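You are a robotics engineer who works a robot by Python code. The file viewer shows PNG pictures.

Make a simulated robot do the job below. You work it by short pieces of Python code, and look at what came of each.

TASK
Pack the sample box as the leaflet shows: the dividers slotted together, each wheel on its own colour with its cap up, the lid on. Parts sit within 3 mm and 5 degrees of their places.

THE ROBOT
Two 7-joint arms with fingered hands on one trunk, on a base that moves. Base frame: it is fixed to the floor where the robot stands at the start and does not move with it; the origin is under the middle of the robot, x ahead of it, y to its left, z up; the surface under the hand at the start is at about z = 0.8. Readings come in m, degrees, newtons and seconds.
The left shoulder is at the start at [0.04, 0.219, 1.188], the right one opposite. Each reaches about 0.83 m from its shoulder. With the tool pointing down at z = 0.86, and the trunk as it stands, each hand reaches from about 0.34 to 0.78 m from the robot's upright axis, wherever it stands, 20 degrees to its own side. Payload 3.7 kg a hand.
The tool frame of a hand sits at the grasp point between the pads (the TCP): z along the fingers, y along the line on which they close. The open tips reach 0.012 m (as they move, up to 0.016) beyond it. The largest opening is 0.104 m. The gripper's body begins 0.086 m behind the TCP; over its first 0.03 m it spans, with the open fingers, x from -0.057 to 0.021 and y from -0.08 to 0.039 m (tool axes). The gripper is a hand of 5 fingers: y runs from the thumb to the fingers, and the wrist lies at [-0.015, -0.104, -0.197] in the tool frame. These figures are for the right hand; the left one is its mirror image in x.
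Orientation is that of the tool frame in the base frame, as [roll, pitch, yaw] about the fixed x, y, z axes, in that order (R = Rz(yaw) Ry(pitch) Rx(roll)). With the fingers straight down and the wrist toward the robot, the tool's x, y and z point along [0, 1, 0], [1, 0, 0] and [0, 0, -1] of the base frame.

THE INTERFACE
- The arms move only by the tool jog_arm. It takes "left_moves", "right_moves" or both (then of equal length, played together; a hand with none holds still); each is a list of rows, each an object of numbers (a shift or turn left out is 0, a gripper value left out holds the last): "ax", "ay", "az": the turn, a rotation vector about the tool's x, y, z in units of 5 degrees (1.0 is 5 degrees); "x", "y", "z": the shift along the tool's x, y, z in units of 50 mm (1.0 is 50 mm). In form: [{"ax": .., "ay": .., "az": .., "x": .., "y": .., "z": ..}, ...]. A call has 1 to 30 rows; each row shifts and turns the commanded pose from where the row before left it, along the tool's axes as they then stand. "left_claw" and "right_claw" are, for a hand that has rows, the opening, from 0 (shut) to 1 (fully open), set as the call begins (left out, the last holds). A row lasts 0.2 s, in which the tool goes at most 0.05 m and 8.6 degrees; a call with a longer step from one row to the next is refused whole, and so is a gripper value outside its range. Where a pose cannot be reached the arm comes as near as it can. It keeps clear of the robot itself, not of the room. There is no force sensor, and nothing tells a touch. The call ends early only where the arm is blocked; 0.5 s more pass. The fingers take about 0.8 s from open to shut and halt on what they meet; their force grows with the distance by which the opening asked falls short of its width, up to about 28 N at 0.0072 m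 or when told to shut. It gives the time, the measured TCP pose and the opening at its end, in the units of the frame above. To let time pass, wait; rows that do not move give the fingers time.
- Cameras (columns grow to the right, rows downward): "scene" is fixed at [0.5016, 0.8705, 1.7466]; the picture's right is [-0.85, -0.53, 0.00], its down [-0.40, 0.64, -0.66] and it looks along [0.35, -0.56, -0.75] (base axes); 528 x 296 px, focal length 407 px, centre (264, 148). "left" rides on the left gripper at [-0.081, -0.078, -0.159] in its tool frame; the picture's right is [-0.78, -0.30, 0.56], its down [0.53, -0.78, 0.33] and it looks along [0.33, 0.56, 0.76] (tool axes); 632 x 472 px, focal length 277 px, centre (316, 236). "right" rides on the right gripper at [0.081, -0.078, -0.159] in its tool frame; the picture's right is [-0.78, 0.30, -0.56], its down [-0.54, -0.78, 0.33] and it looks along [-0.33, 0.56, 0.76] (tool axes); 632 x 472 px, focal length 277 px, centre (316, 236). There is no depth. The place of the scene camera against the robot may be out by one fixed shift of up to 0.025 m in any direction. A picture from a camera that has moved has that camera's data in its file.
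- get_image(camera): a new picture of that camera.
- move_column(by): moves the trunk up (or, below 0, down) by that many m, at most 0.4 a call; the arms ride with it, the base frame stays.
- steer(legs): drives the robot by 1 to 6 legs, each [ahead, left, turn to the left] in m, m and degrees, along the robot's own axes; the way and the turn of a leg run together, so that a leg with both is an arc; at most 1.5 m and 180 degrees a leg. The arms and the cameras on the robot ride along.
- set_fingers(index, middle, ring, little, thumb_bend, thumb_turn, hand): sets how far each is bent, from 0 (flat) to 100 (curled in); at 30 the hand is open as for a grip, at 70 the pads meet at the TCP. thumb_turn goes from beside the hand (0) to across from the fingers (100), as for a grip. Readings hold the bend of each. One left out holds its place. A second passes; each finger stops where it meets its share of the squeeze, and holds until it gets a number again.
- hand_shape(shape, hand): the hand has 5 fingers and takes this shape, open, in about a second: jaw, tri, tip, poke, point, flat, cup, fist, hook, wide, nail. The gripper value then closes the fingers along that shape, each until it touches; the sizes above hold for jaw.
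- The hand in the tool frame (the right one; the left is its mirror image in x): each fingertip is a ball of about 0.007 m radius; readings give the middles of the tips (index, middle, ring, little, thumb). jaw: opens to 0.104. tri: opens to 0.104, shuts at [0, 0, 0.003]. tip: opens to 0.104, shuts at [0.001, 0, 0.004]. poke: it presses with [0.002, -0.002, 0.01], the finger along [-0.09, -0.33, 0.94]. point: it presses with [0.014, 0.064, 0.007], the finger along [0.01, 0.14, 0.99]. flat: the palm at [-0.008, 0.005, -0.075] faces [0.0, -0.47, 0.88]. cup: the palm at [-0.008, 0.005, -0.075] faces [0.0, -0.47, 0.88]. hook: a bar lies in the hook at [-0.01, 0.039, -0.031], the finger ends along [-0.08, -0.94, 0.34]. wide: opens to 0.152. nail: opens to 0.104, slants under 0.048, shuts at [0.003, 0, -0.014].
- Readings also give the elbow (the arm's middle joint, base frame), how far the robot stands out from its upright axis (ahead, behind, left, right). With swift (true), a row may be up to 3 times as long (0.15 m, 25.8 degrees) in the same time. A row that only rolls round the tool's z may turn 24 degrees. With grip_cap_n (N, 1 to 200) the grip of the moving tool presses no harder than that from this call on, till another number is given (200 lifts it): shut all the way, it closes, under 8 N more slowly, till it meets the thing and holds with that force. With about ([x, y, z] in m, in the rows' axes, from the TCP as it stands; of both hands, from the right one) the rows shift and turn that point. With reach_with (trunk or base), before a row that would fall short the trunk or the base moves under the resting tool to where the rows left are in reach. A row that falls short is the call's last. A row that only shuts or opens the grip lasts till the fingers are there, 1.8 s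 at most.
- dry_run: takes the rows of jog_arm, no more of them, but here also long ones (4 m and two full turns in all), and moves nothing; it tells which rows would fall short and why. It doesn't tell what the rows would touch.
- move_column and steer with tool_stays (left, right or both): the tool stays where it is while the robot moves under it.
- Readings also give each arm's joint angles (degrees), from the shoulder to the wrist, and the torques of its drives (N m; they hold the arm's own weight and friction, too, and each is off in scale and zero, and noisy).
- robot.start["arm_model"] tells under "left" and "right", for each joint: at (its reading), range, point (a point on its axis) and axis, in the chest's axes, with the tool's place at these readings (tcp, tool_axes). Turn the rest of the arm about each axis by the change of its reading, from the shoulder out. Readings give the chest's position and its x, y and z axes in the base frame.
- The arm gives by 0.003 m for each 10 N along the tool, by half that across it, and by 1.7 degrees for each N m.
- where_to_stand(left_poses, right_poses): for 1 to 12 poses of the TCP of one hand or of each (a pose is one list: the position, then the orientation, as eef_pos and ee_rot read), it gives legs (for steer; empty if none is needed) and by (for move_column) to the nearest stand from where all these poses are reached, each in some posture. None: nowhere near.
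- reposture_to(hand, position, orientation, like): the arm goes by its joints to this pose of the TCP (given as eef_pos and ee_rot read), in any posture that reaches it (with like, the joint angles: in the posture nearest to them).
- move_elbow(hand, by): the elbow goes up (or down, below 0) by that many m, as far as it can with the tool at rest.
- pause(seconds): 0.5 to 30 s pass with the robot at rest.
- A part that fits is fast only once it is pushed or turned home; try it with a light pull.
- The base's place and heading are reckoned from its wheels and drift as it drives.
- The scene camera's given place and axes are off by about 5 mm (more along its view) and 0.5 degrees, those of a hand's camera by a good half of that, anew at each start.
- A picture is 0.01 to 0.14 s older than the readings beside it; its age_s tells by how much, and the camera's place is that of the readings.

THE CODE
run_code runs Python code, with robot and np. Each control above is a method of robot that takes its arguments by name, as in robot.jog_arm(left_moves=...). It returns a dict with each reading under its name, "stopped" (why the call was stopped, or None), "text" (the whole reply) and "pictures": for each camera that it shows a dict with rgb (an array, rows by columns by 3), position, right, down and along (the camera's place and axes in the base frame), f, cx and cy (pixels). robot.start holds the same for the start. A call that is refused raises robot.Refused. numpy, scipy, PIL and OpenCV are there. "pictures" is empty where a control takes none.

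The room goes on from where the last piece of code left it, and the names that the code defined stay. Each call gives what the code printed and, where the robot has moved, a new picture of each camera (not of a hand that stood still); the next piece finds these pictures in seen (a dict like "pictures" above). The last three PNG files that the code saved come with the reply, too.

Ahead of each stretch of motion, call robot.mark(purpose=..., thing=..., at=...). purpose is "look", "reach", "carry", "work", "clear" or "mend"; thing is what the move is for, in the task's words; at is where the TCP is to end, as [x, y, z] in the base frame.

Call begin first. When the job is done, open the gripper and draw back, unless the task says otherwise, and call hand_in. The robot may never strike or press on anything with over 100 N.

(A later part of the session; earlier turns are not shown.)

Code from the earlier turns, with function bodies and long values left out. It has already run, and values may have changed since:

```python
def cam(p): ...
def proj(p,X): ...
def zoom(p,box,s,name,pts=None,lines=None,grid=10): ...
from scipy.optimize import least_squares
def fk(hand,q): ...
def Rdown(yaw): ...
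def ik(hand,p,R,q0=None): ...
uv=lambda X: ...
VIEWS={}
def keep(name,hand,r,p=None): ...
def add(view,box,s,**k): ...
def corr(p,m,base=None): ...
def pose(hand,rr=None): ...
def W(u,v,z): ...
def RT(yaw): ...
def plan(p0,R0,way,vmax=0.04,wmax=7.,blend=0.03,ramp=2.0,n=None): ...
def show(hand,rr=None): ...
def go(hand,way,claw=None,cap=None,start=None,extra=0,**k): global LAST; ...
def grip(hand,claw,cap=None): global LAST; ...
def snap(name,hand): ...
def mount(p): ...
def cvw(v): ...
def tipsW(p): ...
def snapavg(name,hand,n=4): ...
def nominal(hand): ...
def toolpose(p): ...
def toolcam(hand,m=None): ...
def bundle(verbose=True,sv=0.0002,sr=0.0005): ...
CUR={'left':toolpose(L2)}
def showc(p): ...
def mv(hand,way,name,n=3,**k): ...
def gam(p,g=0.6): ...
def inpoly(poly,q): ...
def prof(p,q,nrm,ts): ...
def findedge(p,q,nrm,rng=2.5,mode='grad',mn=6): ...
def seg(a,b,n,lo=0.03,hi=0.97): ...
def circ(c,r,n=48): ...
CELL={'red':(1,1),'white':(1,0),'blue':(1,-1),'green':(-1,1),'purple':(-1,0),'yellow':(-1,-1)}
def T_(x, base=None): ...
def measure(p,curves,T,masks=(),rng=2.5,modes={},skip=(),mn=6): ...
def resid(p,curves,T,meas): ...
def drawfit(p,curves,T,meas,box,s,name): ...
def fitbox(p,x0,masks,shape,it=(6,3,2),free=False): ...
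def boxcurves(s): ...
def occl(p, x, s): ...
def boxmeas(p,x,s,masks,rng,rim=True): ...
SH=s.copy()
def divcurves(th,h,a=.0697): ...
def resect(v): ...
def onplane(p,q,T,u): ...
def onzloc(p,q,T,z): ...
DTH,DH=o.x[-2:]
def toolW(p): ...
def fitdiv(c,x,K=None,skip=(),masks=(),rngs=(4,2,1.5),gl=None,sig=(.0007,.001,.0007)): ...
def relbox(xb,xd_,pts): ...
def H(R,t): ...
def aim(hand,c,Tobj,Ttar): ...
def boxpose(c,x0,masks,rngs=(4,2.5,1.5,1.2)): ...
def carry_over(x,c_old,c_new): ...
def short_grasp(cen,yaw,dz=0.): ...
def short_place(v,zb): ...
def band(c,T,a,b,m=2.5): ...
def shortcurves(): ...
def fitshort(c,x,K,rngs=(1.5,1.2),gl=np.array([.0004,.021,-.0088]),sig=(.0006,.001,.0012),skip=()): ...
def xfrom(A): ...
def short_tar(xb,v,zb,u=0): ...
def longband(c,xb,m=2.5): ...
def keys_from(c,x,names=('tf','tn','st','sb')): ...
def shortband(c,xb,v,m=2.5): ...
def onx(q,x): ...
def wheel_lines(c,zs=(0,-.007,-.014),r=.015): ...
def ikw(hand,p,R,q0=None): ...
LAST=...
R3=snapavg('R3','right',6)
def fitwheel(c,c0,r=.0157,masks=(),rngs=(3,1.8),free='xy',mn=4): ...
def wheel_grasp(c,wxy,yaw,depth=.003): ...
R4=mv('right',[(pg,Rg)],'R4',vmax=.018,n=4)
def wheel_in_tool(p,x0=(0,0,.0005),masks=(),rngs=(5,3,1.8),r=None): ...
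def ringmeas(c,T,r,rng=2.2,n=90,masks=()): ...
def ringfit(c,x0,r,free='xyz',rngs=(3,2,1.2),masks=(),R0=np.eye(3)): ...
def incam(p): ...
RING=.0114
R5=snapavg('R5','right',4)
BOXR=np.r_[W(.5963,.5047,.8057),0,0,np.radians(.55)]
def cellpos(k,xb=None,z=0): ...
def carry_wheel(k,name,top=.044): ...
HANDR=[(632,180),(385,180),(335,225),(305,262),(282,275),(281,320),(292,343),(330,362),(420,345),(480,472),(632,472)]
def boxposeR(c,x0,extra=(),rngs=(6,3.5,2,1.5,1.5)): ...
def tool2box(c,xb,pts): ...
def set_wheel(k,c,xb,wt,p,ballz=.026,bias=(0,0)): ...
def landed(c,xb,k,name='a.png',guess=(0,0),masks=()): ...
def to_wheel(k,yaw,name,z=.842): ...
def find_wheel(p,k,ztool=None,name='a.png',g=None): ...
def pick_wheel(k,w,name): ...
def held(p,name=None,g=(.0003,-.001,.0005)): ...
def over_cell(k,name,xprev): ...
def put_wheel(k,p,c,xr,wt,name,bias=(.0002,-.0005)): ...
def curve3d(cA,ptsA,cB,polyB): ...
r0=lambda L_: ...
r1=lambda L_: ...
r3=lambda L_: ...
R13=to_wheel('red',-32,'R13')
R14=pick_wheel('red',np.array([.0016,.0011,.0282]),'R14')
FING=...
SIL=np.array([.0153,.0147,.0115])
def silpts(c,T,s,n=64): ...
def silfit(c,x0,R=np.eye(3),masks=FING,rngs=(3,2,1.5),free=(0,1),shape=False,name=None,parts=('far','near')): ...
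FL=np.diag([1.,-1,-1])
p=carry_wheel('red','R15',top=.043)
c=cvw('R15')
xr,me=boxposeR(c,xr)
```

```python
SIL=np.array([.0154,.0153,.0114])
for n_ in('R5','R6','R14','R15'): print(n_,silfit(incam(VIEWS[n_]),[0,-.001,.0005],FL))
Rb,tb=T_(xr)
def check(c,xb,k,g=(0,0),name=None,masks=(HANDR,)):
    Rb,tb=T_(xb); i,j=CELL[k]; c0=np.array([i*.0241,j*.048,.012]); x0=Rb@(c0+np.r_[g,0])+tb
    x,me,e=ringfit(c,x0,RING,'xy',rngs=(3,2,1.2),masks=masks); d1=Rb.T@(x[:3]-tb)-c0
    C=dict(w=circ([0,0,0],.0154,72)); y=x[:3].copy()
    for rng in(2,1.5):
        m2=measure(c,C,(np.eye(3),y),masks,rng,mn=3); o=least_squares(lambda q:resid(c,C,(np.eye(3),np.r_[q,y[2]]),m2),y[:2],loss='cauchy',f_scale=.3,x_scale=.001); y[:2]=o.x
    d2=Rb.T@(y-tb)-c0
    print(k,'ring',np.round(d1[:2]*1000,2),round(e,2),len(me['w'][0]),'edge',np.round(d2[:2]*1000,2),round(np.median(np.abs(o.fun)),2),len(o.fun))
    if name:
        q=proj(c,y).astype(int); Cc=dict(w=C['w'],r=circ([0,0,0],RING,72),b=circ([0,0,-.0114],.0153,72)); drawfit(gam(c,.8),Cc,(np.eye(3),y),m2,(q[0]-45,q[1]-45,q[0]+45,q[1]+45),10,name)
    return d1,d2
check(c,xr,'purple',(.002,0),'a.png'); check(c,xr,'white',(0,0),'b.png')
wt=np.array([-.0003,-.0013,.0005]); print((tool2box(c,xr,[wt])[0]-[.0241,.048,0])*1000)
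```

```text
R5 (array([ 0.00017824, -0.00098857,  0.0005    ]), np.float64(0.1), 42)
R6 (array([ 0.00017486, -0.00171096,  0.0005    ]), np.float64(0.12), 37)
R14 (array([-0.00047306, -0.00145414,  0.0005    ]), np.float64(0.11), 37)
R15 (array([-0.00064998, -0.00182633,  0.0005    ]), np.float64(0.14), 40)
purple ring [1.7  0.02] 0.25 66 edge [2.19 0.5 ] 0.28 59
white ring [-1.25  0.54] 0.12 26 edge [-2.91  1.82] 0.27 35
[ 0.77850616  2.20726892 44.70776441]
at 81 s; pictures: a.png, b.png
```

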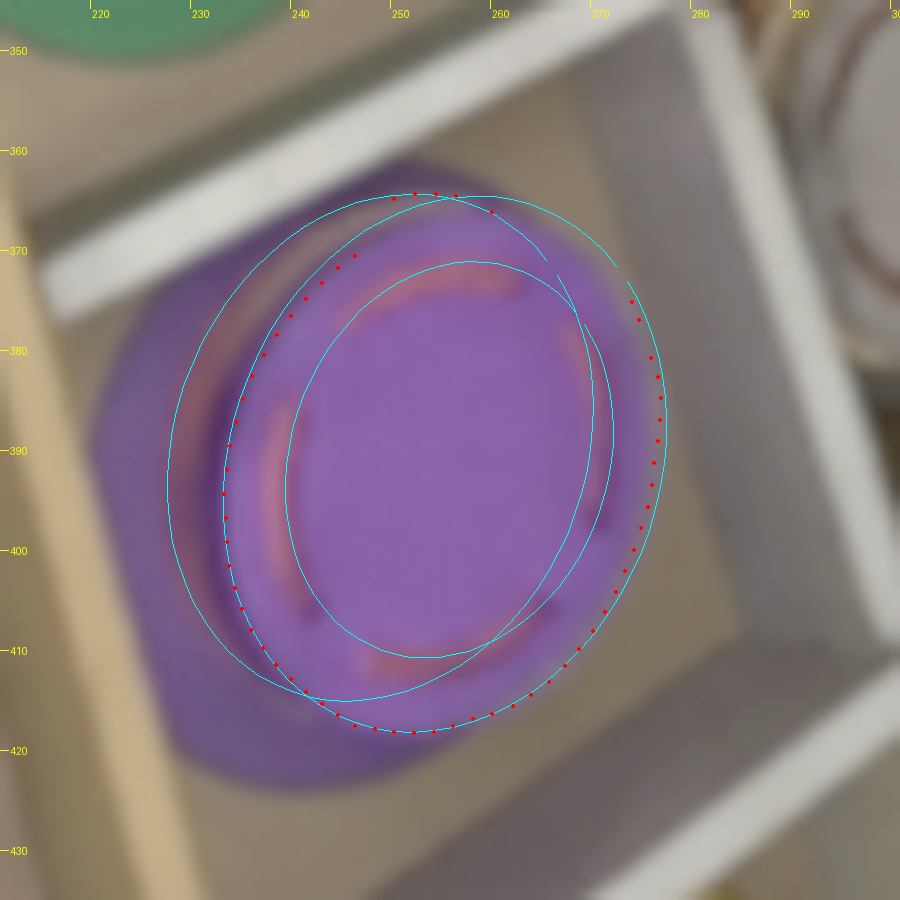

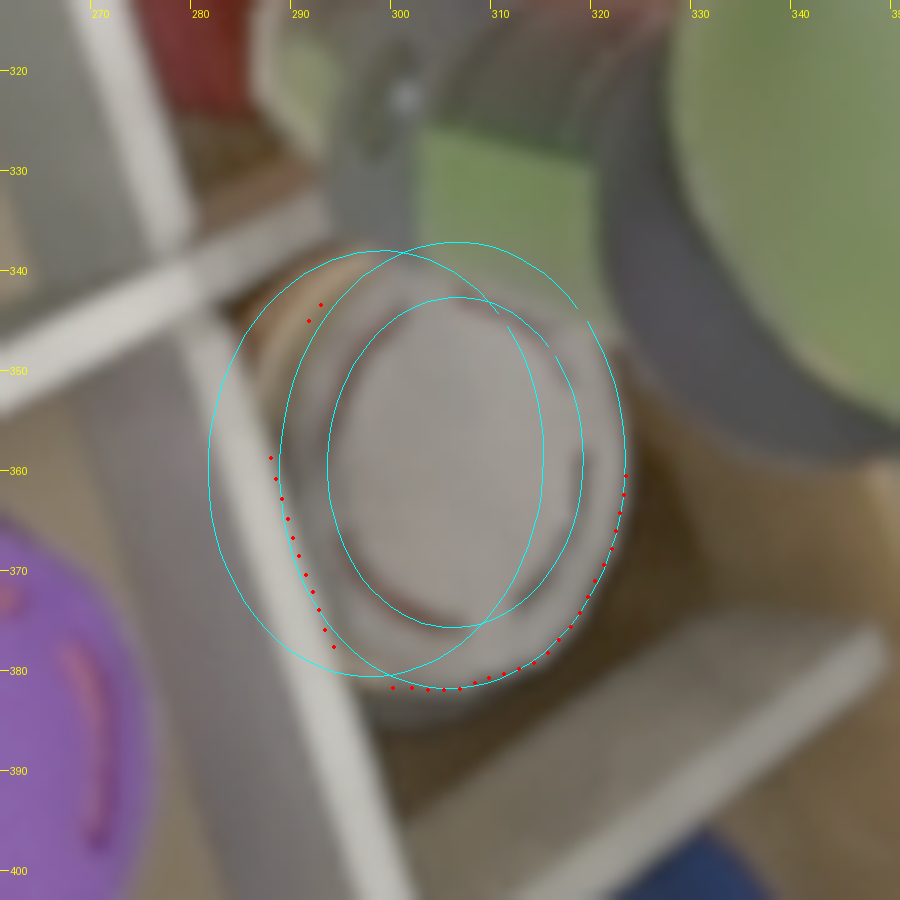

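```python
def held2(p,g):
    x,e,n=silfit(incam(p),g,FL); print('outline',np.round(x*1000,2),e,n); return x
def put_wheel(k,p,c,xr,wt,name,bias=(0,-.0005)):
    set_wheel(k,c,xr,wt,p,ballz=.0262,bias=bias)
    p2=snapavg(name+'a','right',3); c2=cvw(name+'a'); xb,_=boxposeR(c2,xr); held2(p2,wt); i,j=CELL[k]
    off=(tool2box(c2,xb,[wt])[0]-[i*.0241,j*.048,0]); print('before release',np.round(off*1000,2))
    if np.hypot(*off[:2])>.0013: print('NOT RELEASED'); return xb
    robot.mark(purpose='clear',thing=k+' wheel',at=(CUR['right'][0]+[0,0,.035]).tolist())
    grip('right',0.32)
    snapavg(name,'right',5); c3=cvw(name); xb,_=boxposeR(c3,xb); check(c3,xb,k,name='a.png',masks=[FING[1]]); return xb
xr=put_wheel('red',p,c,xr,wt,'R16')
```

```text
step [ -0.8  -2.7 -15.5]
right t 82.0 uvz [0.6191 0.5509 0.834 ] yaw 45.3 zaxis [ 0.0025  0.0025 -1.    ] gap 0.0269 stopped None chest [0.2741, 0.3153, 1.1895]
  tips [[0.0001, 0.0196, 0.0038], [-0.009, -0.0036, -0.0548], [-0.0245, -0.0067, -0.0612], [-0.0359, -0.0073, -0.0671], [-0.0001, -0.0202, 0.0033]] bend [60.0, 98.0, 99.0, 100.0, 60.0, 100.0]
  q [72.4, 2.0, -96.9, 78.1, -132.2, 50.2, -134.1] tau [16.45, -2.74, 7.27, 1.74, -0.46, -0.43, 0.03]
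box [0.5943 0.5019 0.8042] [-0.01  0.01  0.6 ] med 0.15 263
outline [-0.78 -1.94  0.5 ] 0.16 39
before release [ 1.11 -1.28 28.29]
NOT RELEASED
at 82 s; pictures: scene, right
```

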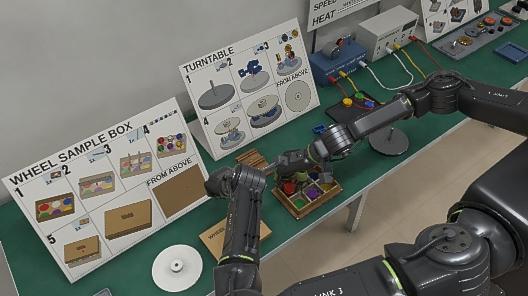

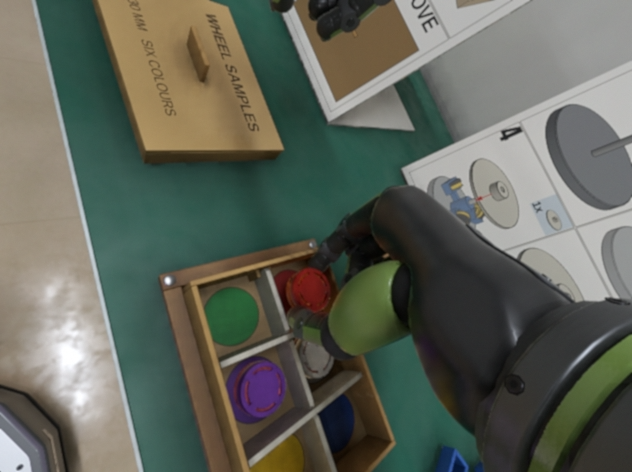

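```python
def trim_release(k,d,xr,wt,name):
    mv('right',[(CUR['right'][0]+W(d[0],d[1],0),None)],None,vmax=.004)
    p2=snapavg(name+'b','right',3); c2=cvw(name+'b'); xb,_=boxposeR(c2,xr); w2=held2(p2,wt); i,j=CELL[k]
    off=(tool2box(c2,xb,[(wt+w2)/2])[0]-[i*.0241,j*.048,0]); print('before release',np.round(off*1000,2))
    if np.hypot(*off[:2])>.0014: print('NOT RELEASED'); return xb
    robot.mark(purpose='clear',thing=k+' wheel',at=(CUR['right'][0]+[0,0,.035]).tolist())
    grip('right',0.32)
    snapavg(name,'right',5); c3=cvw(name); xb,_=boxposeR(c3,xb); check(c3,xb,k,name='a.png',masks=[FING[1]]); return xb
xr=trim_release('red',(-.001,.0016),xr,wt,'R16')
```

```text
right t 82.8 uvz [0.6185 0.5519 0.8325] yaw 45.3 zaxis [ 0.0025  0.     -1.    ] gap 0.0269 stopped None chest [0.2741, 0.3153, 1.1895]
  tips [[0.0001, 0.0196, 0.0038], [-0.009, -0.0036, -0.0548], [-0.0245, -0.0067, -0.0612], [-0.0359, -0.0073, -0.0671], [-0.0001, -0.0202, 0.0033]] bend [60.0, 98.0, 99.0, 100.0, 60.0, 100.0]
  q [72.4, 1.8, -96.9, 78.1, -132.4, 50.3, -133.9] tau [16.49, -2.86, 7.36, 1.52, -0.24, -0.44, -0.03]
box [0.5937 0.5006 0.8041] [-0.01  0.02  0.49] med 0.169 255
outline [-0.87 -1.94  0.5 ] 0.12 40
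before release [-2.000e-02 -4.500e-01  2.811e+01]
right t 83.6 uvz [0.6183 0.5514 0.8327] yaw 45.3 zaxis [ 0.0037  0.0013 -1.    ] gap 0.0308 stopped None chest [0.2741, 0.315, 1.1895]
  tips [[0.001, 0.0214, 0.0038], [-0.009, -0.0036, -0.0548], [-0.0245, -0.0067, -0.0612], [-0.0374, -0.0074, -0.0669], [-0.0007, -0.0217, 0.0031]] bend [58.0, 98.0, 99.0, 100.0, 58.0, 100.0]
  q [72.4, 1.9, -97.0, 78.3, -132.6, 50.4, -133.7] tau [15.6, -2.99, 7.06, 2.39, -0.12, -0.47, 0.07]
box [0.5935 0.5007 0.8042] [-0.01  0.02  0.56] med 0.172 257
red ring [-1.91  0.79] 0.19 30 edge [-2.62  1.84] 0.46 19
at 84 s; pictures: scene, right, a.png
```

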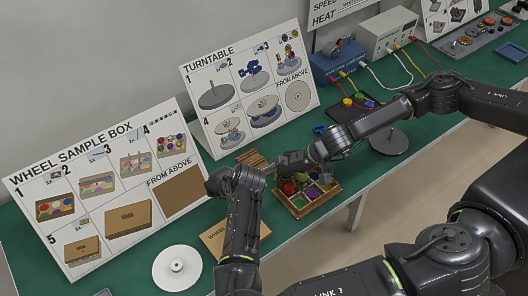

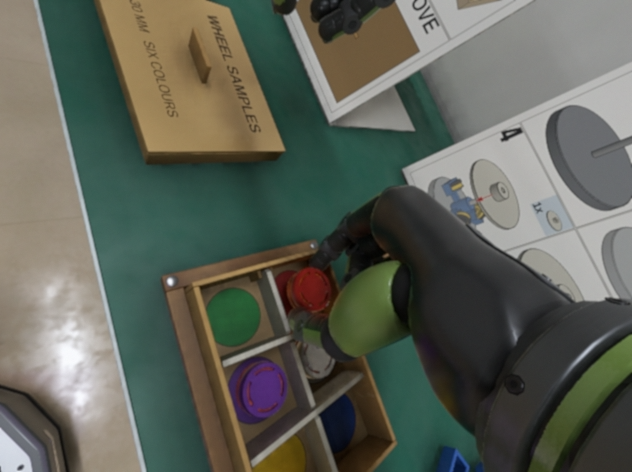

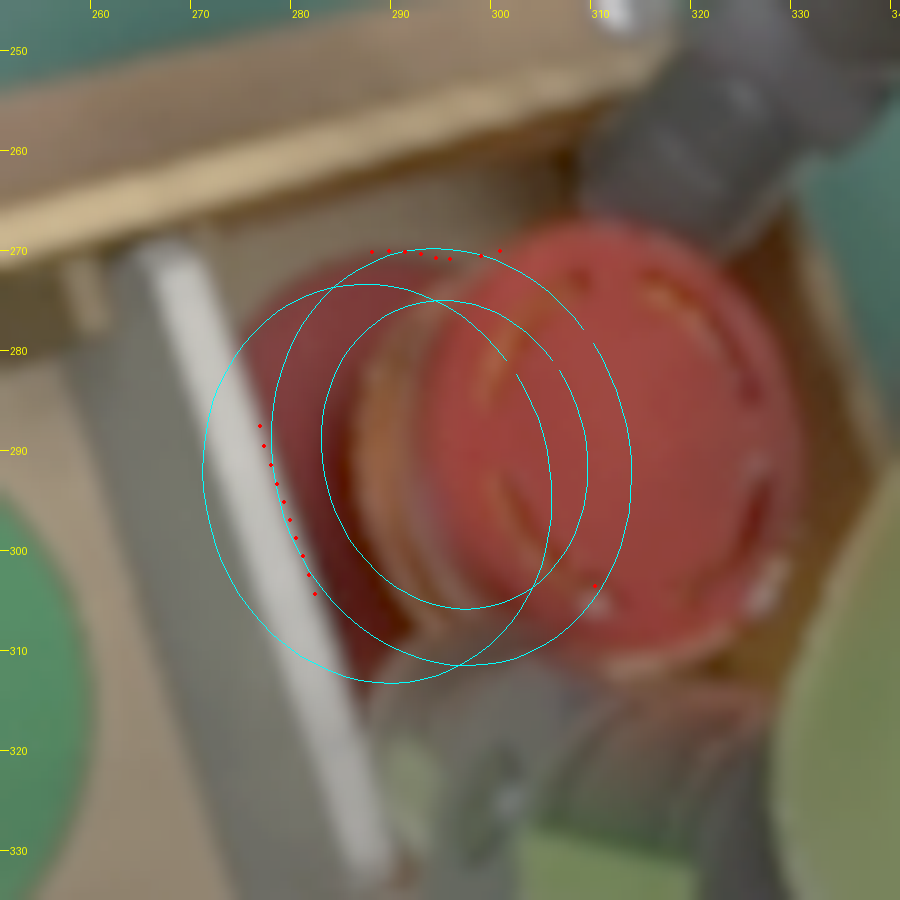

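```python
R17=mv('right',[(CUR['right'][0]+[0,0,.0025],None)],'R17',n=5,vmax=.004,extra=1)
c3=cvw('R17'); xr,_=boxposeR(c3,xr); check(c3,xr,'red',name='a.png',masks=[FING[1]])
```

```text
right t 84.6 uvz [0.6187 0.5517 0.8355] yaw 45.3 zaxis [ 0.0037  0.0013 -1.    ] gap 0.034 stopped None chest [0.2736, 0.3147, 1.1885]
  tips [[0.0008, 0.022, 0.0041], [-0.009, -0.0036, -0.0548], [-0.0245, -0.0067, -0.0612], [-0.0374, -0.0074, -0.0669], [-0.001, -0.0226, 0.0035]] bend [58.0, 98.0, 99.0, 100.0, 57.0, 100.0]
  q [71.8, 2.1, -95.7, 78.8, -133.0, 51.4, -134.3] tau [15.61, -3.23, 7.04, 2.58, 0.12, -0.57, 0.04]
  cmd [0.6187 0.5522 0.8343] cam-cmd [-0.4 -2.6  1.3] read-cmd [ 0.  -0.5  1.2] rot cam-cmd [ 0.09 -0.2  -0.07]
box [0.5947 0.5015 0.8053] [-0.1  -0.66  0.74] med 0.178 267
red ring [ 0.35 -0.94] 0.19 39 edge [-0.5 -1.3] 0.23 42
at 85 s; pictures: scene, right, a.png
```

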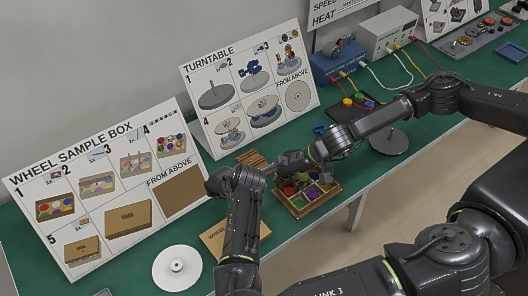

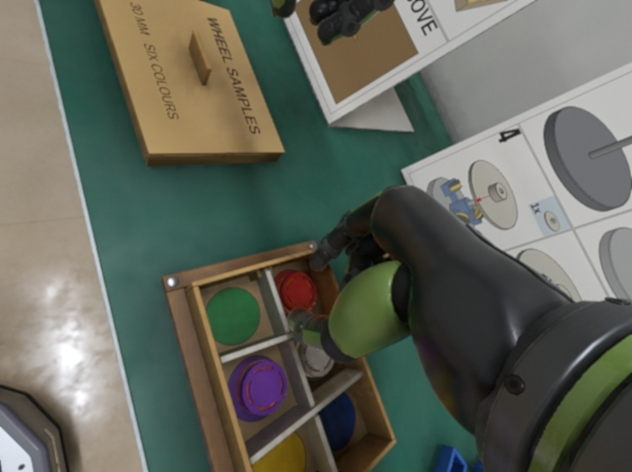

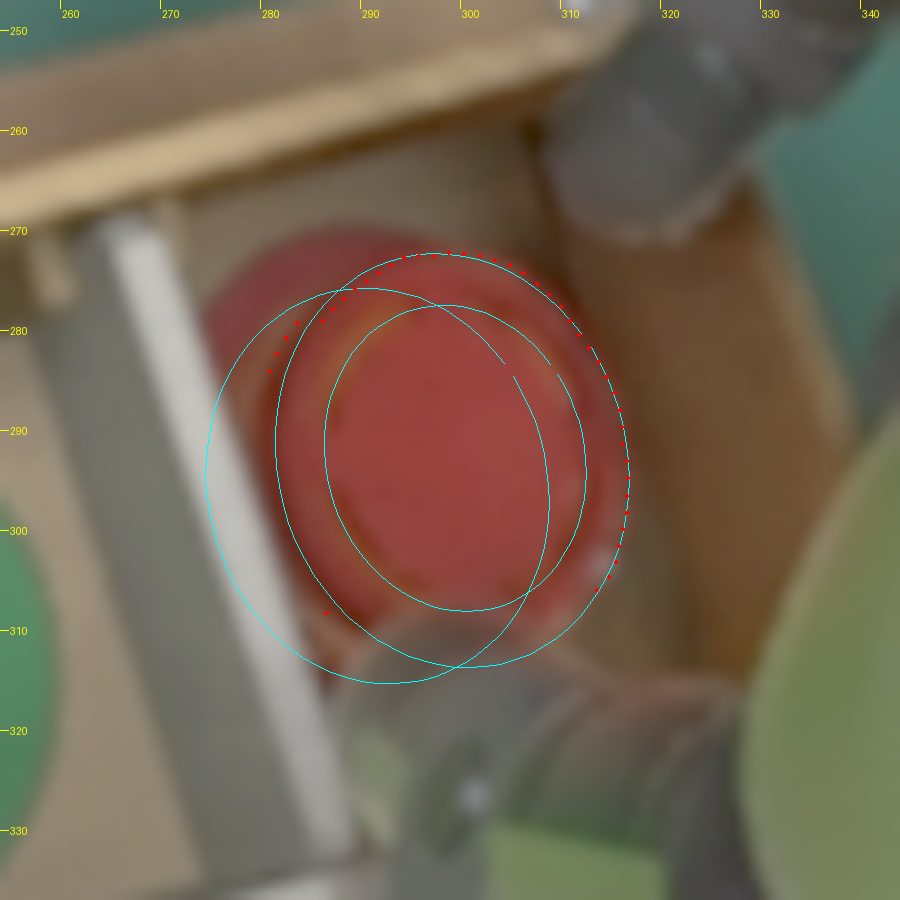

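```python
grip('right',0.25)
snapavg('R18','right',4); xr,_=boxposeR(cvw('R18'),xr)
R19=to_wheel('blue',-35,'R19'); wp_=find_wheel(R19,'blue')
print(silfit(incam(R19),wp_,FL,masks=[FING[1]],name='b.png'))
S4=snapavg('S4','scene',6); zoom(S4,(265,155,350,228),12,'c.png')
```

```text
right t 85.3 uvz [0.6172 0.5514 0.8348] yaw 45.4 zaxis [ 0.0024  0.005  -1.    ] gap 0.0241 stopped None chest [0.2732, 0.315, 1.1885]
  tips [[0.0003, 0.0196, 0.0036], [-0.008, -0.0038, -0.0473], [-0.0249, -0.0064, -0.0556], [-0.036, -0.0077, -0.0614], [0.0005, -0.0203, 0.0022]] bend [59.0, 93.0, 95.0, 96.0, 60.0, 100.0]
  q [71.8, 2.1, -95.8, 78.8, -132.9, 51.3, -134.4] tau [16.58, -2.43, 7.33, 1.31, -0.22, -0.42, -0.06]
box [0.5947 0.5013 0.8049] [-0.    0.    0.51] med 0.169 257
right t 89.2 uvz [0.7411 0.107  0.8438] yaw -35.1 zaxis [ 4.0e-04 -2.4e-03 -1.0e+00] gap 0.0247 stopped None chest [0.2727, 0.3132, 1.1884]
  tips [[0.0003, 0.0196, 0.0036], [-0.008, -0.0038, -0.0473], [-0.0249, -0.0064, -0.0556], [-0.036, -0.0077, -0.0614], [-0.0006, -0.0213, 0.0029]] bend [59.0, 93.0, 95.0, 96.0, 60.0, 100.0]
  q [71.5, 42.0, -88.7, 82.2, -140.6, 72.2, -92.2] tau [16.3, 0.75, 7.11, 0.67, -0.71, -0.08, -0.06]
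  cmd [0.7415 0.1082 0.842 ] cam-cmd [-0.4 -1.4  1.6] read-cmd [-0.4 -1.1  1.8] rot cam-cmd [-0.2  -0.07 -0.08]
blue expected [-0.2 -1.  27.8] edge [ 2.5 -0.3 27.8] ring [ 2.7 -0.4 27.8] 0.15 60 free z [ 3.1 -0.9 26.7] 0.17
(array([ 0.00267207, -0.0001484 ,  0.0278    ]), np.float64(0.06), 38)
at 89 s; pictures: scene, right, a.png, b.png, c.png
```

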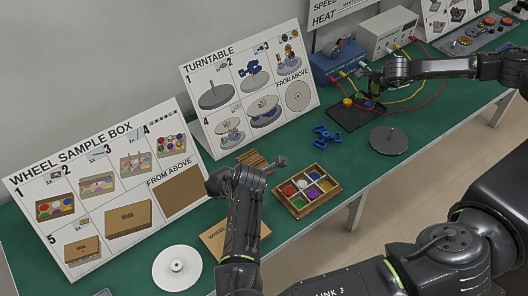

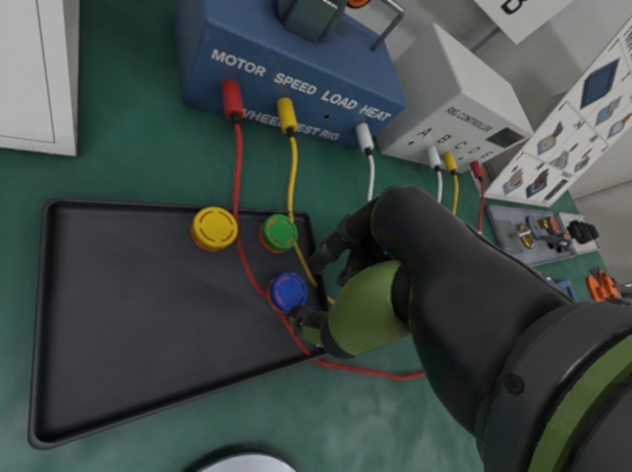

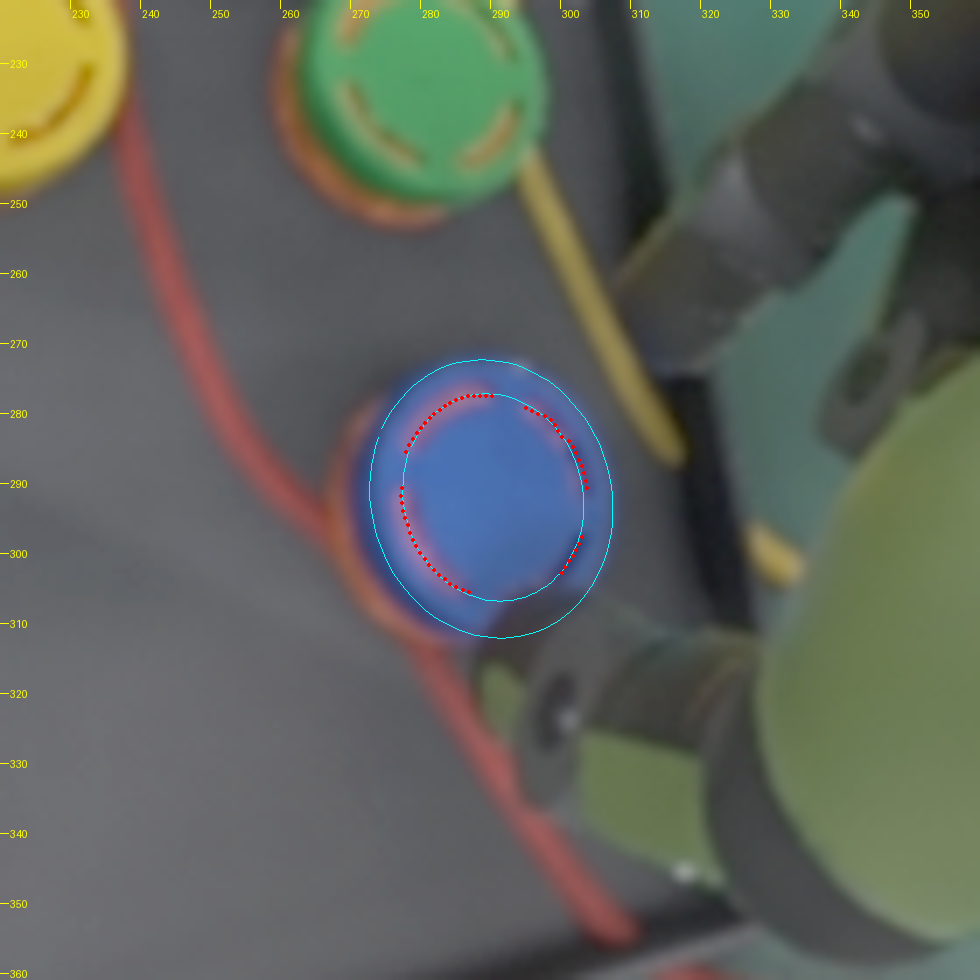

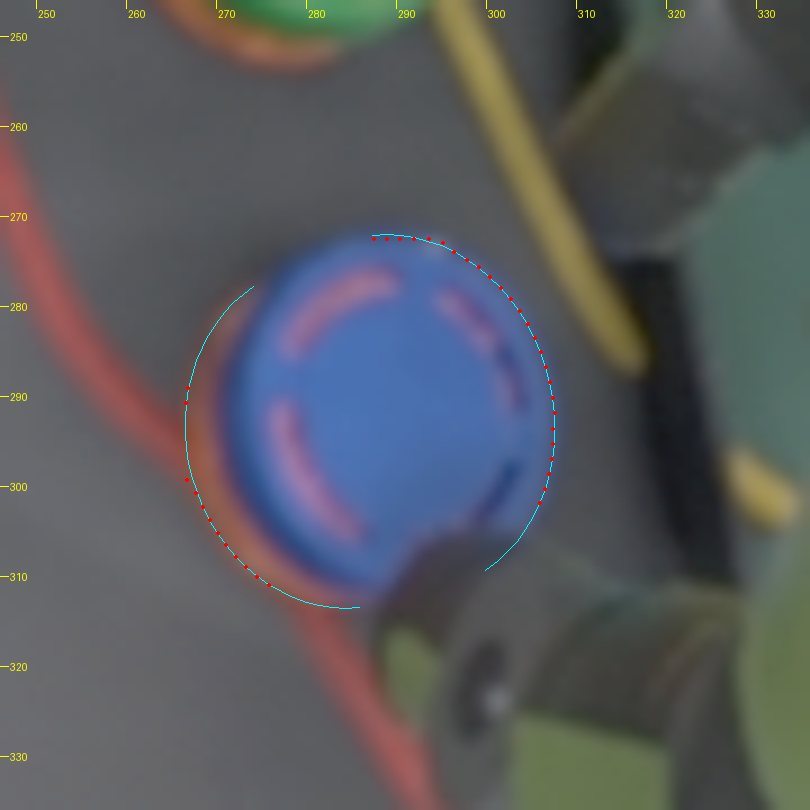

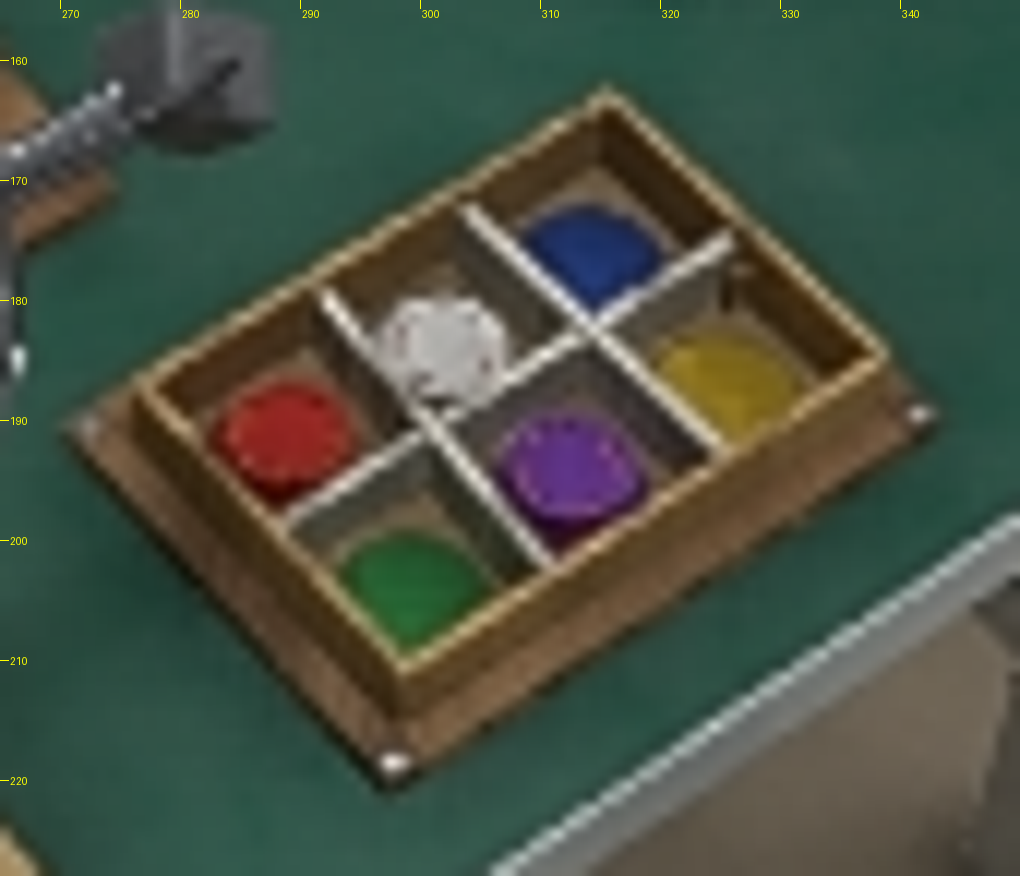

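```python
def gridstate(c,xb,masks=(HANDR,),rng=3,guess={},verbose=True):
    Tb=T_(xb); out={}
    for nm,v0 in(('left',.024),('right',-.0238),('long',0)):
        a,b=guess.get(nm,(v0,0.))
        for r_ in(rng,1.5):
            e=DTH/2
            if nm=='long': mk=lambda a,b:{s:seg([a+b*-.066+sg*e,-.066,DH],[a+b*.066+sg*e,.066,DH],60,0,1) for s,sg in(('p',1),('m',-1))}
            else: mk=lambda a,b:{s:seg([-.043,a-b*.043+sg*e,DH],[.043,a+b*.043+sg*e,DH],50,0,1) for s,sg in(('p',1),('m',-1))}
            C=mk(a,b); R,t=Tb; X=(C['p'][0]+C['m'][0])/2@R.T+t; q=proj(c,X); qa=proj(c,C['p'][0]@R.T+t); qb=proj(c,C['m'][0]@R.T+t)
            tg=np.gradient(q,axis=0); tg/=np.linalg.norm(tg,axis=1,keepdims=True); nr=np.stack([tg[:,1],-tg[:,0]],1); hw=np.abs(((qa-qb)*nr).sum(1))/2
            ts=np.arange(-14,14.01,.1); pr=prof(c,q,nr,ts).min(-1); pts_=[];ii=[]
            for i in range(len(q)):
                if any(inpoly(m,q[i:i+1])[0] for m in masks) or not(5<q[i,0]<c['rgb'].shape[1]-5 and 5<q[i,1]<c['rgb'].shape[0]-5): continue
                g=np.gradient(pr[i]); k=int(round(hw[i]*10)); w=int(r_*10); cc=np.arange(140-w,140+w+1); sc=np.minimum(g[cc-k],-g[cc+k])+.5*(g[cc-k]-g[cc+k]); j=sc.argmax()
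                if 0<j<len(cc)-1 and min(g[cc[j]-k],-g[cc[j]+k])>.5: pts_.append(onzloc(c,q[i]+ts[cc[j]]*nr[i],Tb,DH))
            P_=np.array(pts_)
            if len(P_)<6: break
            s_,y_=(P_[:,1],P_[:,0]) if nm=='long' else (P_[:,0],P_[:,1])
            o=least_squares(lambda z:(y_-z[0]-z[1]*s_)*1000,[a,b],loss='cauchy',f_scale=.2,x_scale=[.001,.02]); a,b=o.x
        out[nm]=(a,b)
        if verbose and len(P_)>=6: print(nm,'centre %.2f mm  angle %.2f deg  n %d span %.0f..%.0f med %.2f'%(a*1000,np.degrees(np.arctan(b)),len(P_),s_.min()*1000,s_.max()*1000,np.median(np.abs(o.fun))))
    return out
for v in('R6','R8','R15','R16b','R16','R18'):
    c_=cvw(v); xb,_=boxposeR(c_,xr); print(v); gs=gridstate(c_,xb,rng=6)
zoom(gam(cvw('R18'),.7),(190,240,400,472),5,'a.png')
```

```text
box [0.595  0.5036 0.8032] [-0.06  0.15  0.68] med 0.15 381
R6
left centre 24.13 mm  angle 0.22 deg  n 50 span -43..43 med 0.06
right centre -23.82 mm  angle 0.17 deg  n 29 span -43..6 med 0.05
long centre -0.07 mm  angle -0.04 deg  n 56 span -66..66 med 0.07
box [0.5935 0.5025 0.804 ] [-0.11  0.24  0.37] med 0.167 367
R8
left centre 24.07 mm  angle 2.08 deg  n 48 span -43..40 med 0.06
right centre -24.40 mm  angle 0.17 deg  n 24 span -43..-3 med 0.01
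long centre -0.94 mm  angle 0.02 deg  n 49 span -66..66 med 0.06
box [0.5935 0.5001 0.8045] [-0.    0.01  0.54] med 0.168 278
R15
left centre 23.79 mm  angle 1.39 deg  n 29 span -43..6 med 0.04
right centre -24.75 mm  angle 1.43 deg  n 50 span -43..43 med 0.06
long centre -0.24 mm  angle 0.01 deg  n 52 span -57..66 med 0.07
box [0.5937 0.5006 0.8041] [-0.01  0.02  0.49] med 0.169 255
R16b
left centre 23.62 mm  angle -2.73 deg  n 24 span -43..-3 med 0.01
right centre -24.75 mm  angle 1.52 deg  n 50 span -43..43 med 0.05
long centre -0.93 mm  angle -0.02 deg  n 42 span -55..66 med 0.06
box [0.5935 0.5007 0.8042] [-0.01  0.02  0.56] med 0.172 257
R16
left centre 23.03 mm  angle -3.86 deg  n 24 span -43..-3 med 0.04
right centre -24.74 mm  angle 1.50 deg  n 50 span -43..43 med 0.05
long centre -0.95 mm  angle -0.07 deg  n 43 span -55..66 med 0.06
box [0.5947 0.5013 0.8049] [-0.    0.    0.51] med 0.169 257
R18
left centre 23.64 mm  angle -4.77 deg  n 23 span -43..-4 med 0.01
right centre -24.71 mm  angle 1.42 deg  n 50 span -43..43 med 0.05
long centre -0.90 mm  angle -0.02 deg  n 43 span -57..66 med 0.07
at 89 s; pictures: a.png
```

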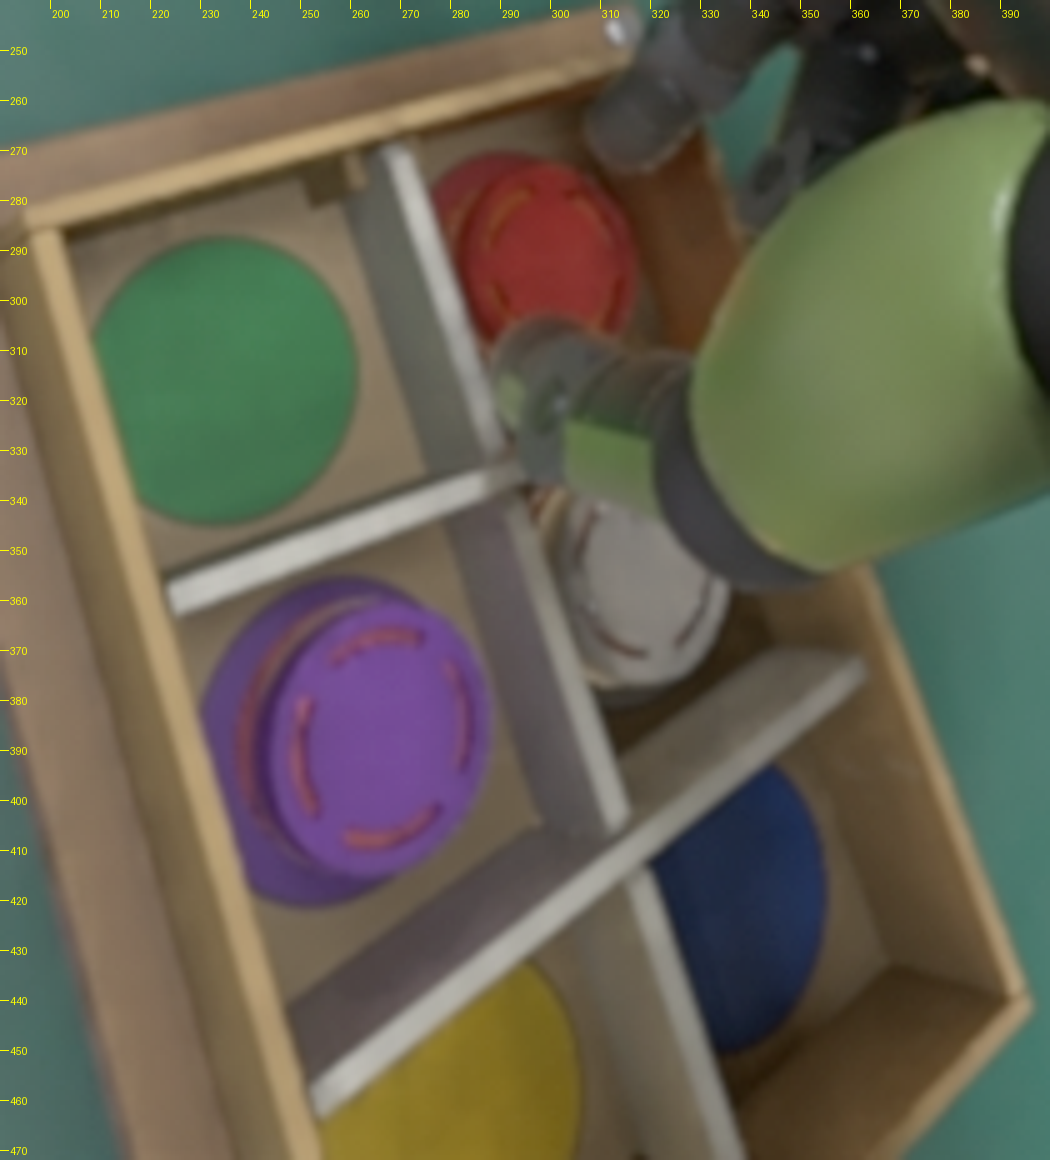

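```python
def pick_wheel(k,w,name,extra=0):
    R=CUR['right'][1]; pg=CUR['right'][0]+R@(w-np.array([.0003,-.0008,.0003]))
    p0=CUR['right'][0]; mid=np.r_[pg[:2],p0[2]-.008]
    mv('right',[(mid,None,.008),(pg,None)],None,claw=.37,vmax=.012,blend=.004)
    grip('right',0.0,cap=6)
    return snapavg(name,'right',4)
R20=pick_wheel('blue',np.array([.0026,-.0002,.0278]),'R20'); print(silfit(incam(R20),[0,-.001,.0005],FL,name='a.png')); held(R20)
```

```text
right t 90.4 uvz [0.7444 0.1089 0.8156] yaw -34.9 zaxis [ 0.0014 -0.001  -1.    ] gap 0.0394 stopped None chest [0.2728, 0.3133, 1.1884]
  tips [[-0.0002, 0.0259, 0.0026], [-0.008, -0.0038, -0.0473], [-0.0249, -0.0064, -0.0556], [-0.036, -0.0077, -0.0614], [-0.0004, -0.0269, 0.003]] bend [55.0, 93.0, 95.0, 96.0, 56.0, 100.0]
  q [69.2, 40.2, -89.5, 78.9, -142.4, 69.3, -91.0] tau [16.7, 1.44, 6.89, 1.04, -0.63, 0.04, 0.01]
right t 91.5 uvz [0.7444 0.1088 0.8157] yaw -34.9 zaxis [ 0.0014 -0.001  -1.    ] gap 0.0272 stopped None chest [0.2728, 0.3132, 1.1884]
  tips [[0.001, 0.021, 0.0041], [-0.0078, -0.0035, -0.0496], [-0.0259, -0.0071, -0.0581], [-0.0363, -0.0076, -0.0642], [-0.0002, -0.0198, 0.0031]] bend [59.0, 94.0, 97.0, 97.0, 60.0, 100.0]
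  q [69.2, 40.2, -89.5, 78.9, -142.4, 69.3, -91.0] tau [16.37, 1.43, 6.96, 0.97, -0.69, 0.02, 0.0]
(array([ 5.21387060e-05, -4.90530169e-04,  5.00000000e-04]), np.float64(0.17), 37)
held [ 0.3 -0.9  0.5] 0.16 64 free z [ 0.8 -1.2 -0.4] 0.14 tilt [-1.9 -2.2] tips mid [0.4 0.6 3.6]
at 92 s; pictures: scene, right, a.png
```

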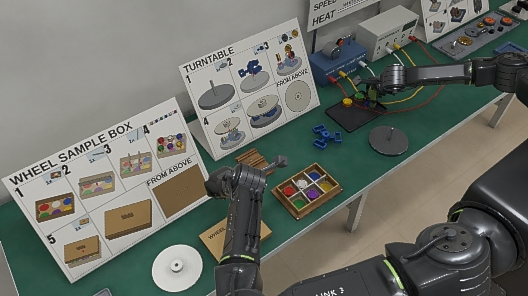

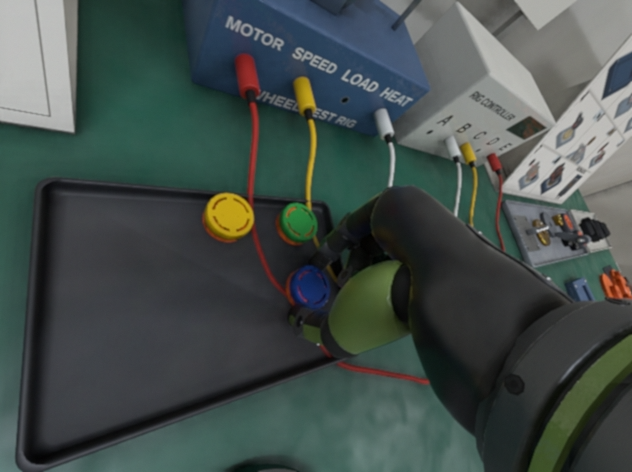

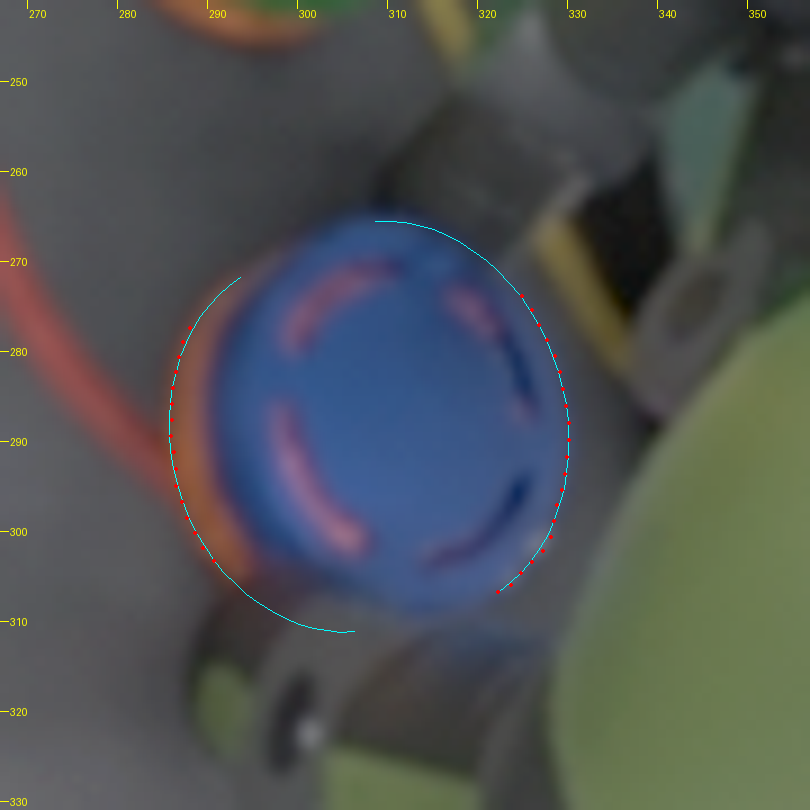

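```python
BOXR[:3]+=W(-.0008,-.0014,0)
p=carry_wheel('blue','R21',top=.044); c=cvw('R21'); xr,me=boxposeR(c,xr)
w1=silfit(incam(p),[0,-.001,.0005],FL,name='a.png'); print(w1); w2,_=held(p)
wt=(w1[0]+w2)/2; print((tool2box(c,xr,[wt])[0]-[.0241,-.048,0])*1000)
gs=gridstate(c,xr,rng=4,guess=dict(left=(.0236,-.08)))
for k in('red','white','purple'): check(c,xr,k,(.0015,0) if k=='purple' else (0,0))
zoom(gam(c,.7),(130,130,400,400),4,'b.png')
```

```text
right t 95.4 uvz [0.6181 0.4549 0.849 ] yaw 45.5 zaxis [ 0.     -0.0025 -1.    ] gap 0.027 stopped None chest [0.2733, 0.3147, 1.1878]
  tips [[-0.0001, 0.0211, 0.0037], [-0.0082, -0.0012, -0.0586], [-0.0252, -0.0037, -0.0666], [-0.0367, -0.0058, -0.0704], [-0.0002, -0.0198, 0.0031]] bend [59.0, 100.0, 100.0, 100.0, 61.0, 100.0]
  q [74.7, 18.8, -96.7, 94.1, -130.9, 50.2, -135.9] tau [16.19, -0.6, 7.75, 1.76, -0.42, -0.5, 0.02]
  cmd [0.6206 0.456  0.8483] cam-cmd [-2.8 -0.9  0.4] read-cmd [-2.5 -1.1  0.7] rot cam-cmd [-0.2   0.05  0.14]
box [0.593  0.502  0.8039] [-0.01 -0.01  0.52] med 0.221 345
(array([ 0.00022935, -0.00045504,  0.0005    ]), np.float64(0.12), 40)
held [ 0.4 -0.5  0.5] 0.25 67 free z [ 0.3 -0.4  0.6] 0.24 tilt [-3.8 -1.5] tips mid [-0.2  0.6  3.4]
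[-0.28900243  0.68528142 44.26206586]
left centre 23.65 mm  angle -4.60 deg  n 50 span -43..43 med 0.16
right centre -24.73 mm  angle 1.50 deg  n 50 span -43..43 med 0.06
long centre 0.23 mm  angle -0.06 deg  n 55 span -66..66 med 0.07
red ring [ 0.11 -0.99] 0.15 52 edge [ 0.24 -1.34] 0.33 59
white ring [-1.93 -0.02] 0.27 47 edge [-3.25  1.74] 0.32 62
purple ring [1.68 0.36] 0.14 65 edge [ 2.25 -0.11] 0.29 66
at 95 s; pictures: scene, right, a.png, b.png
```

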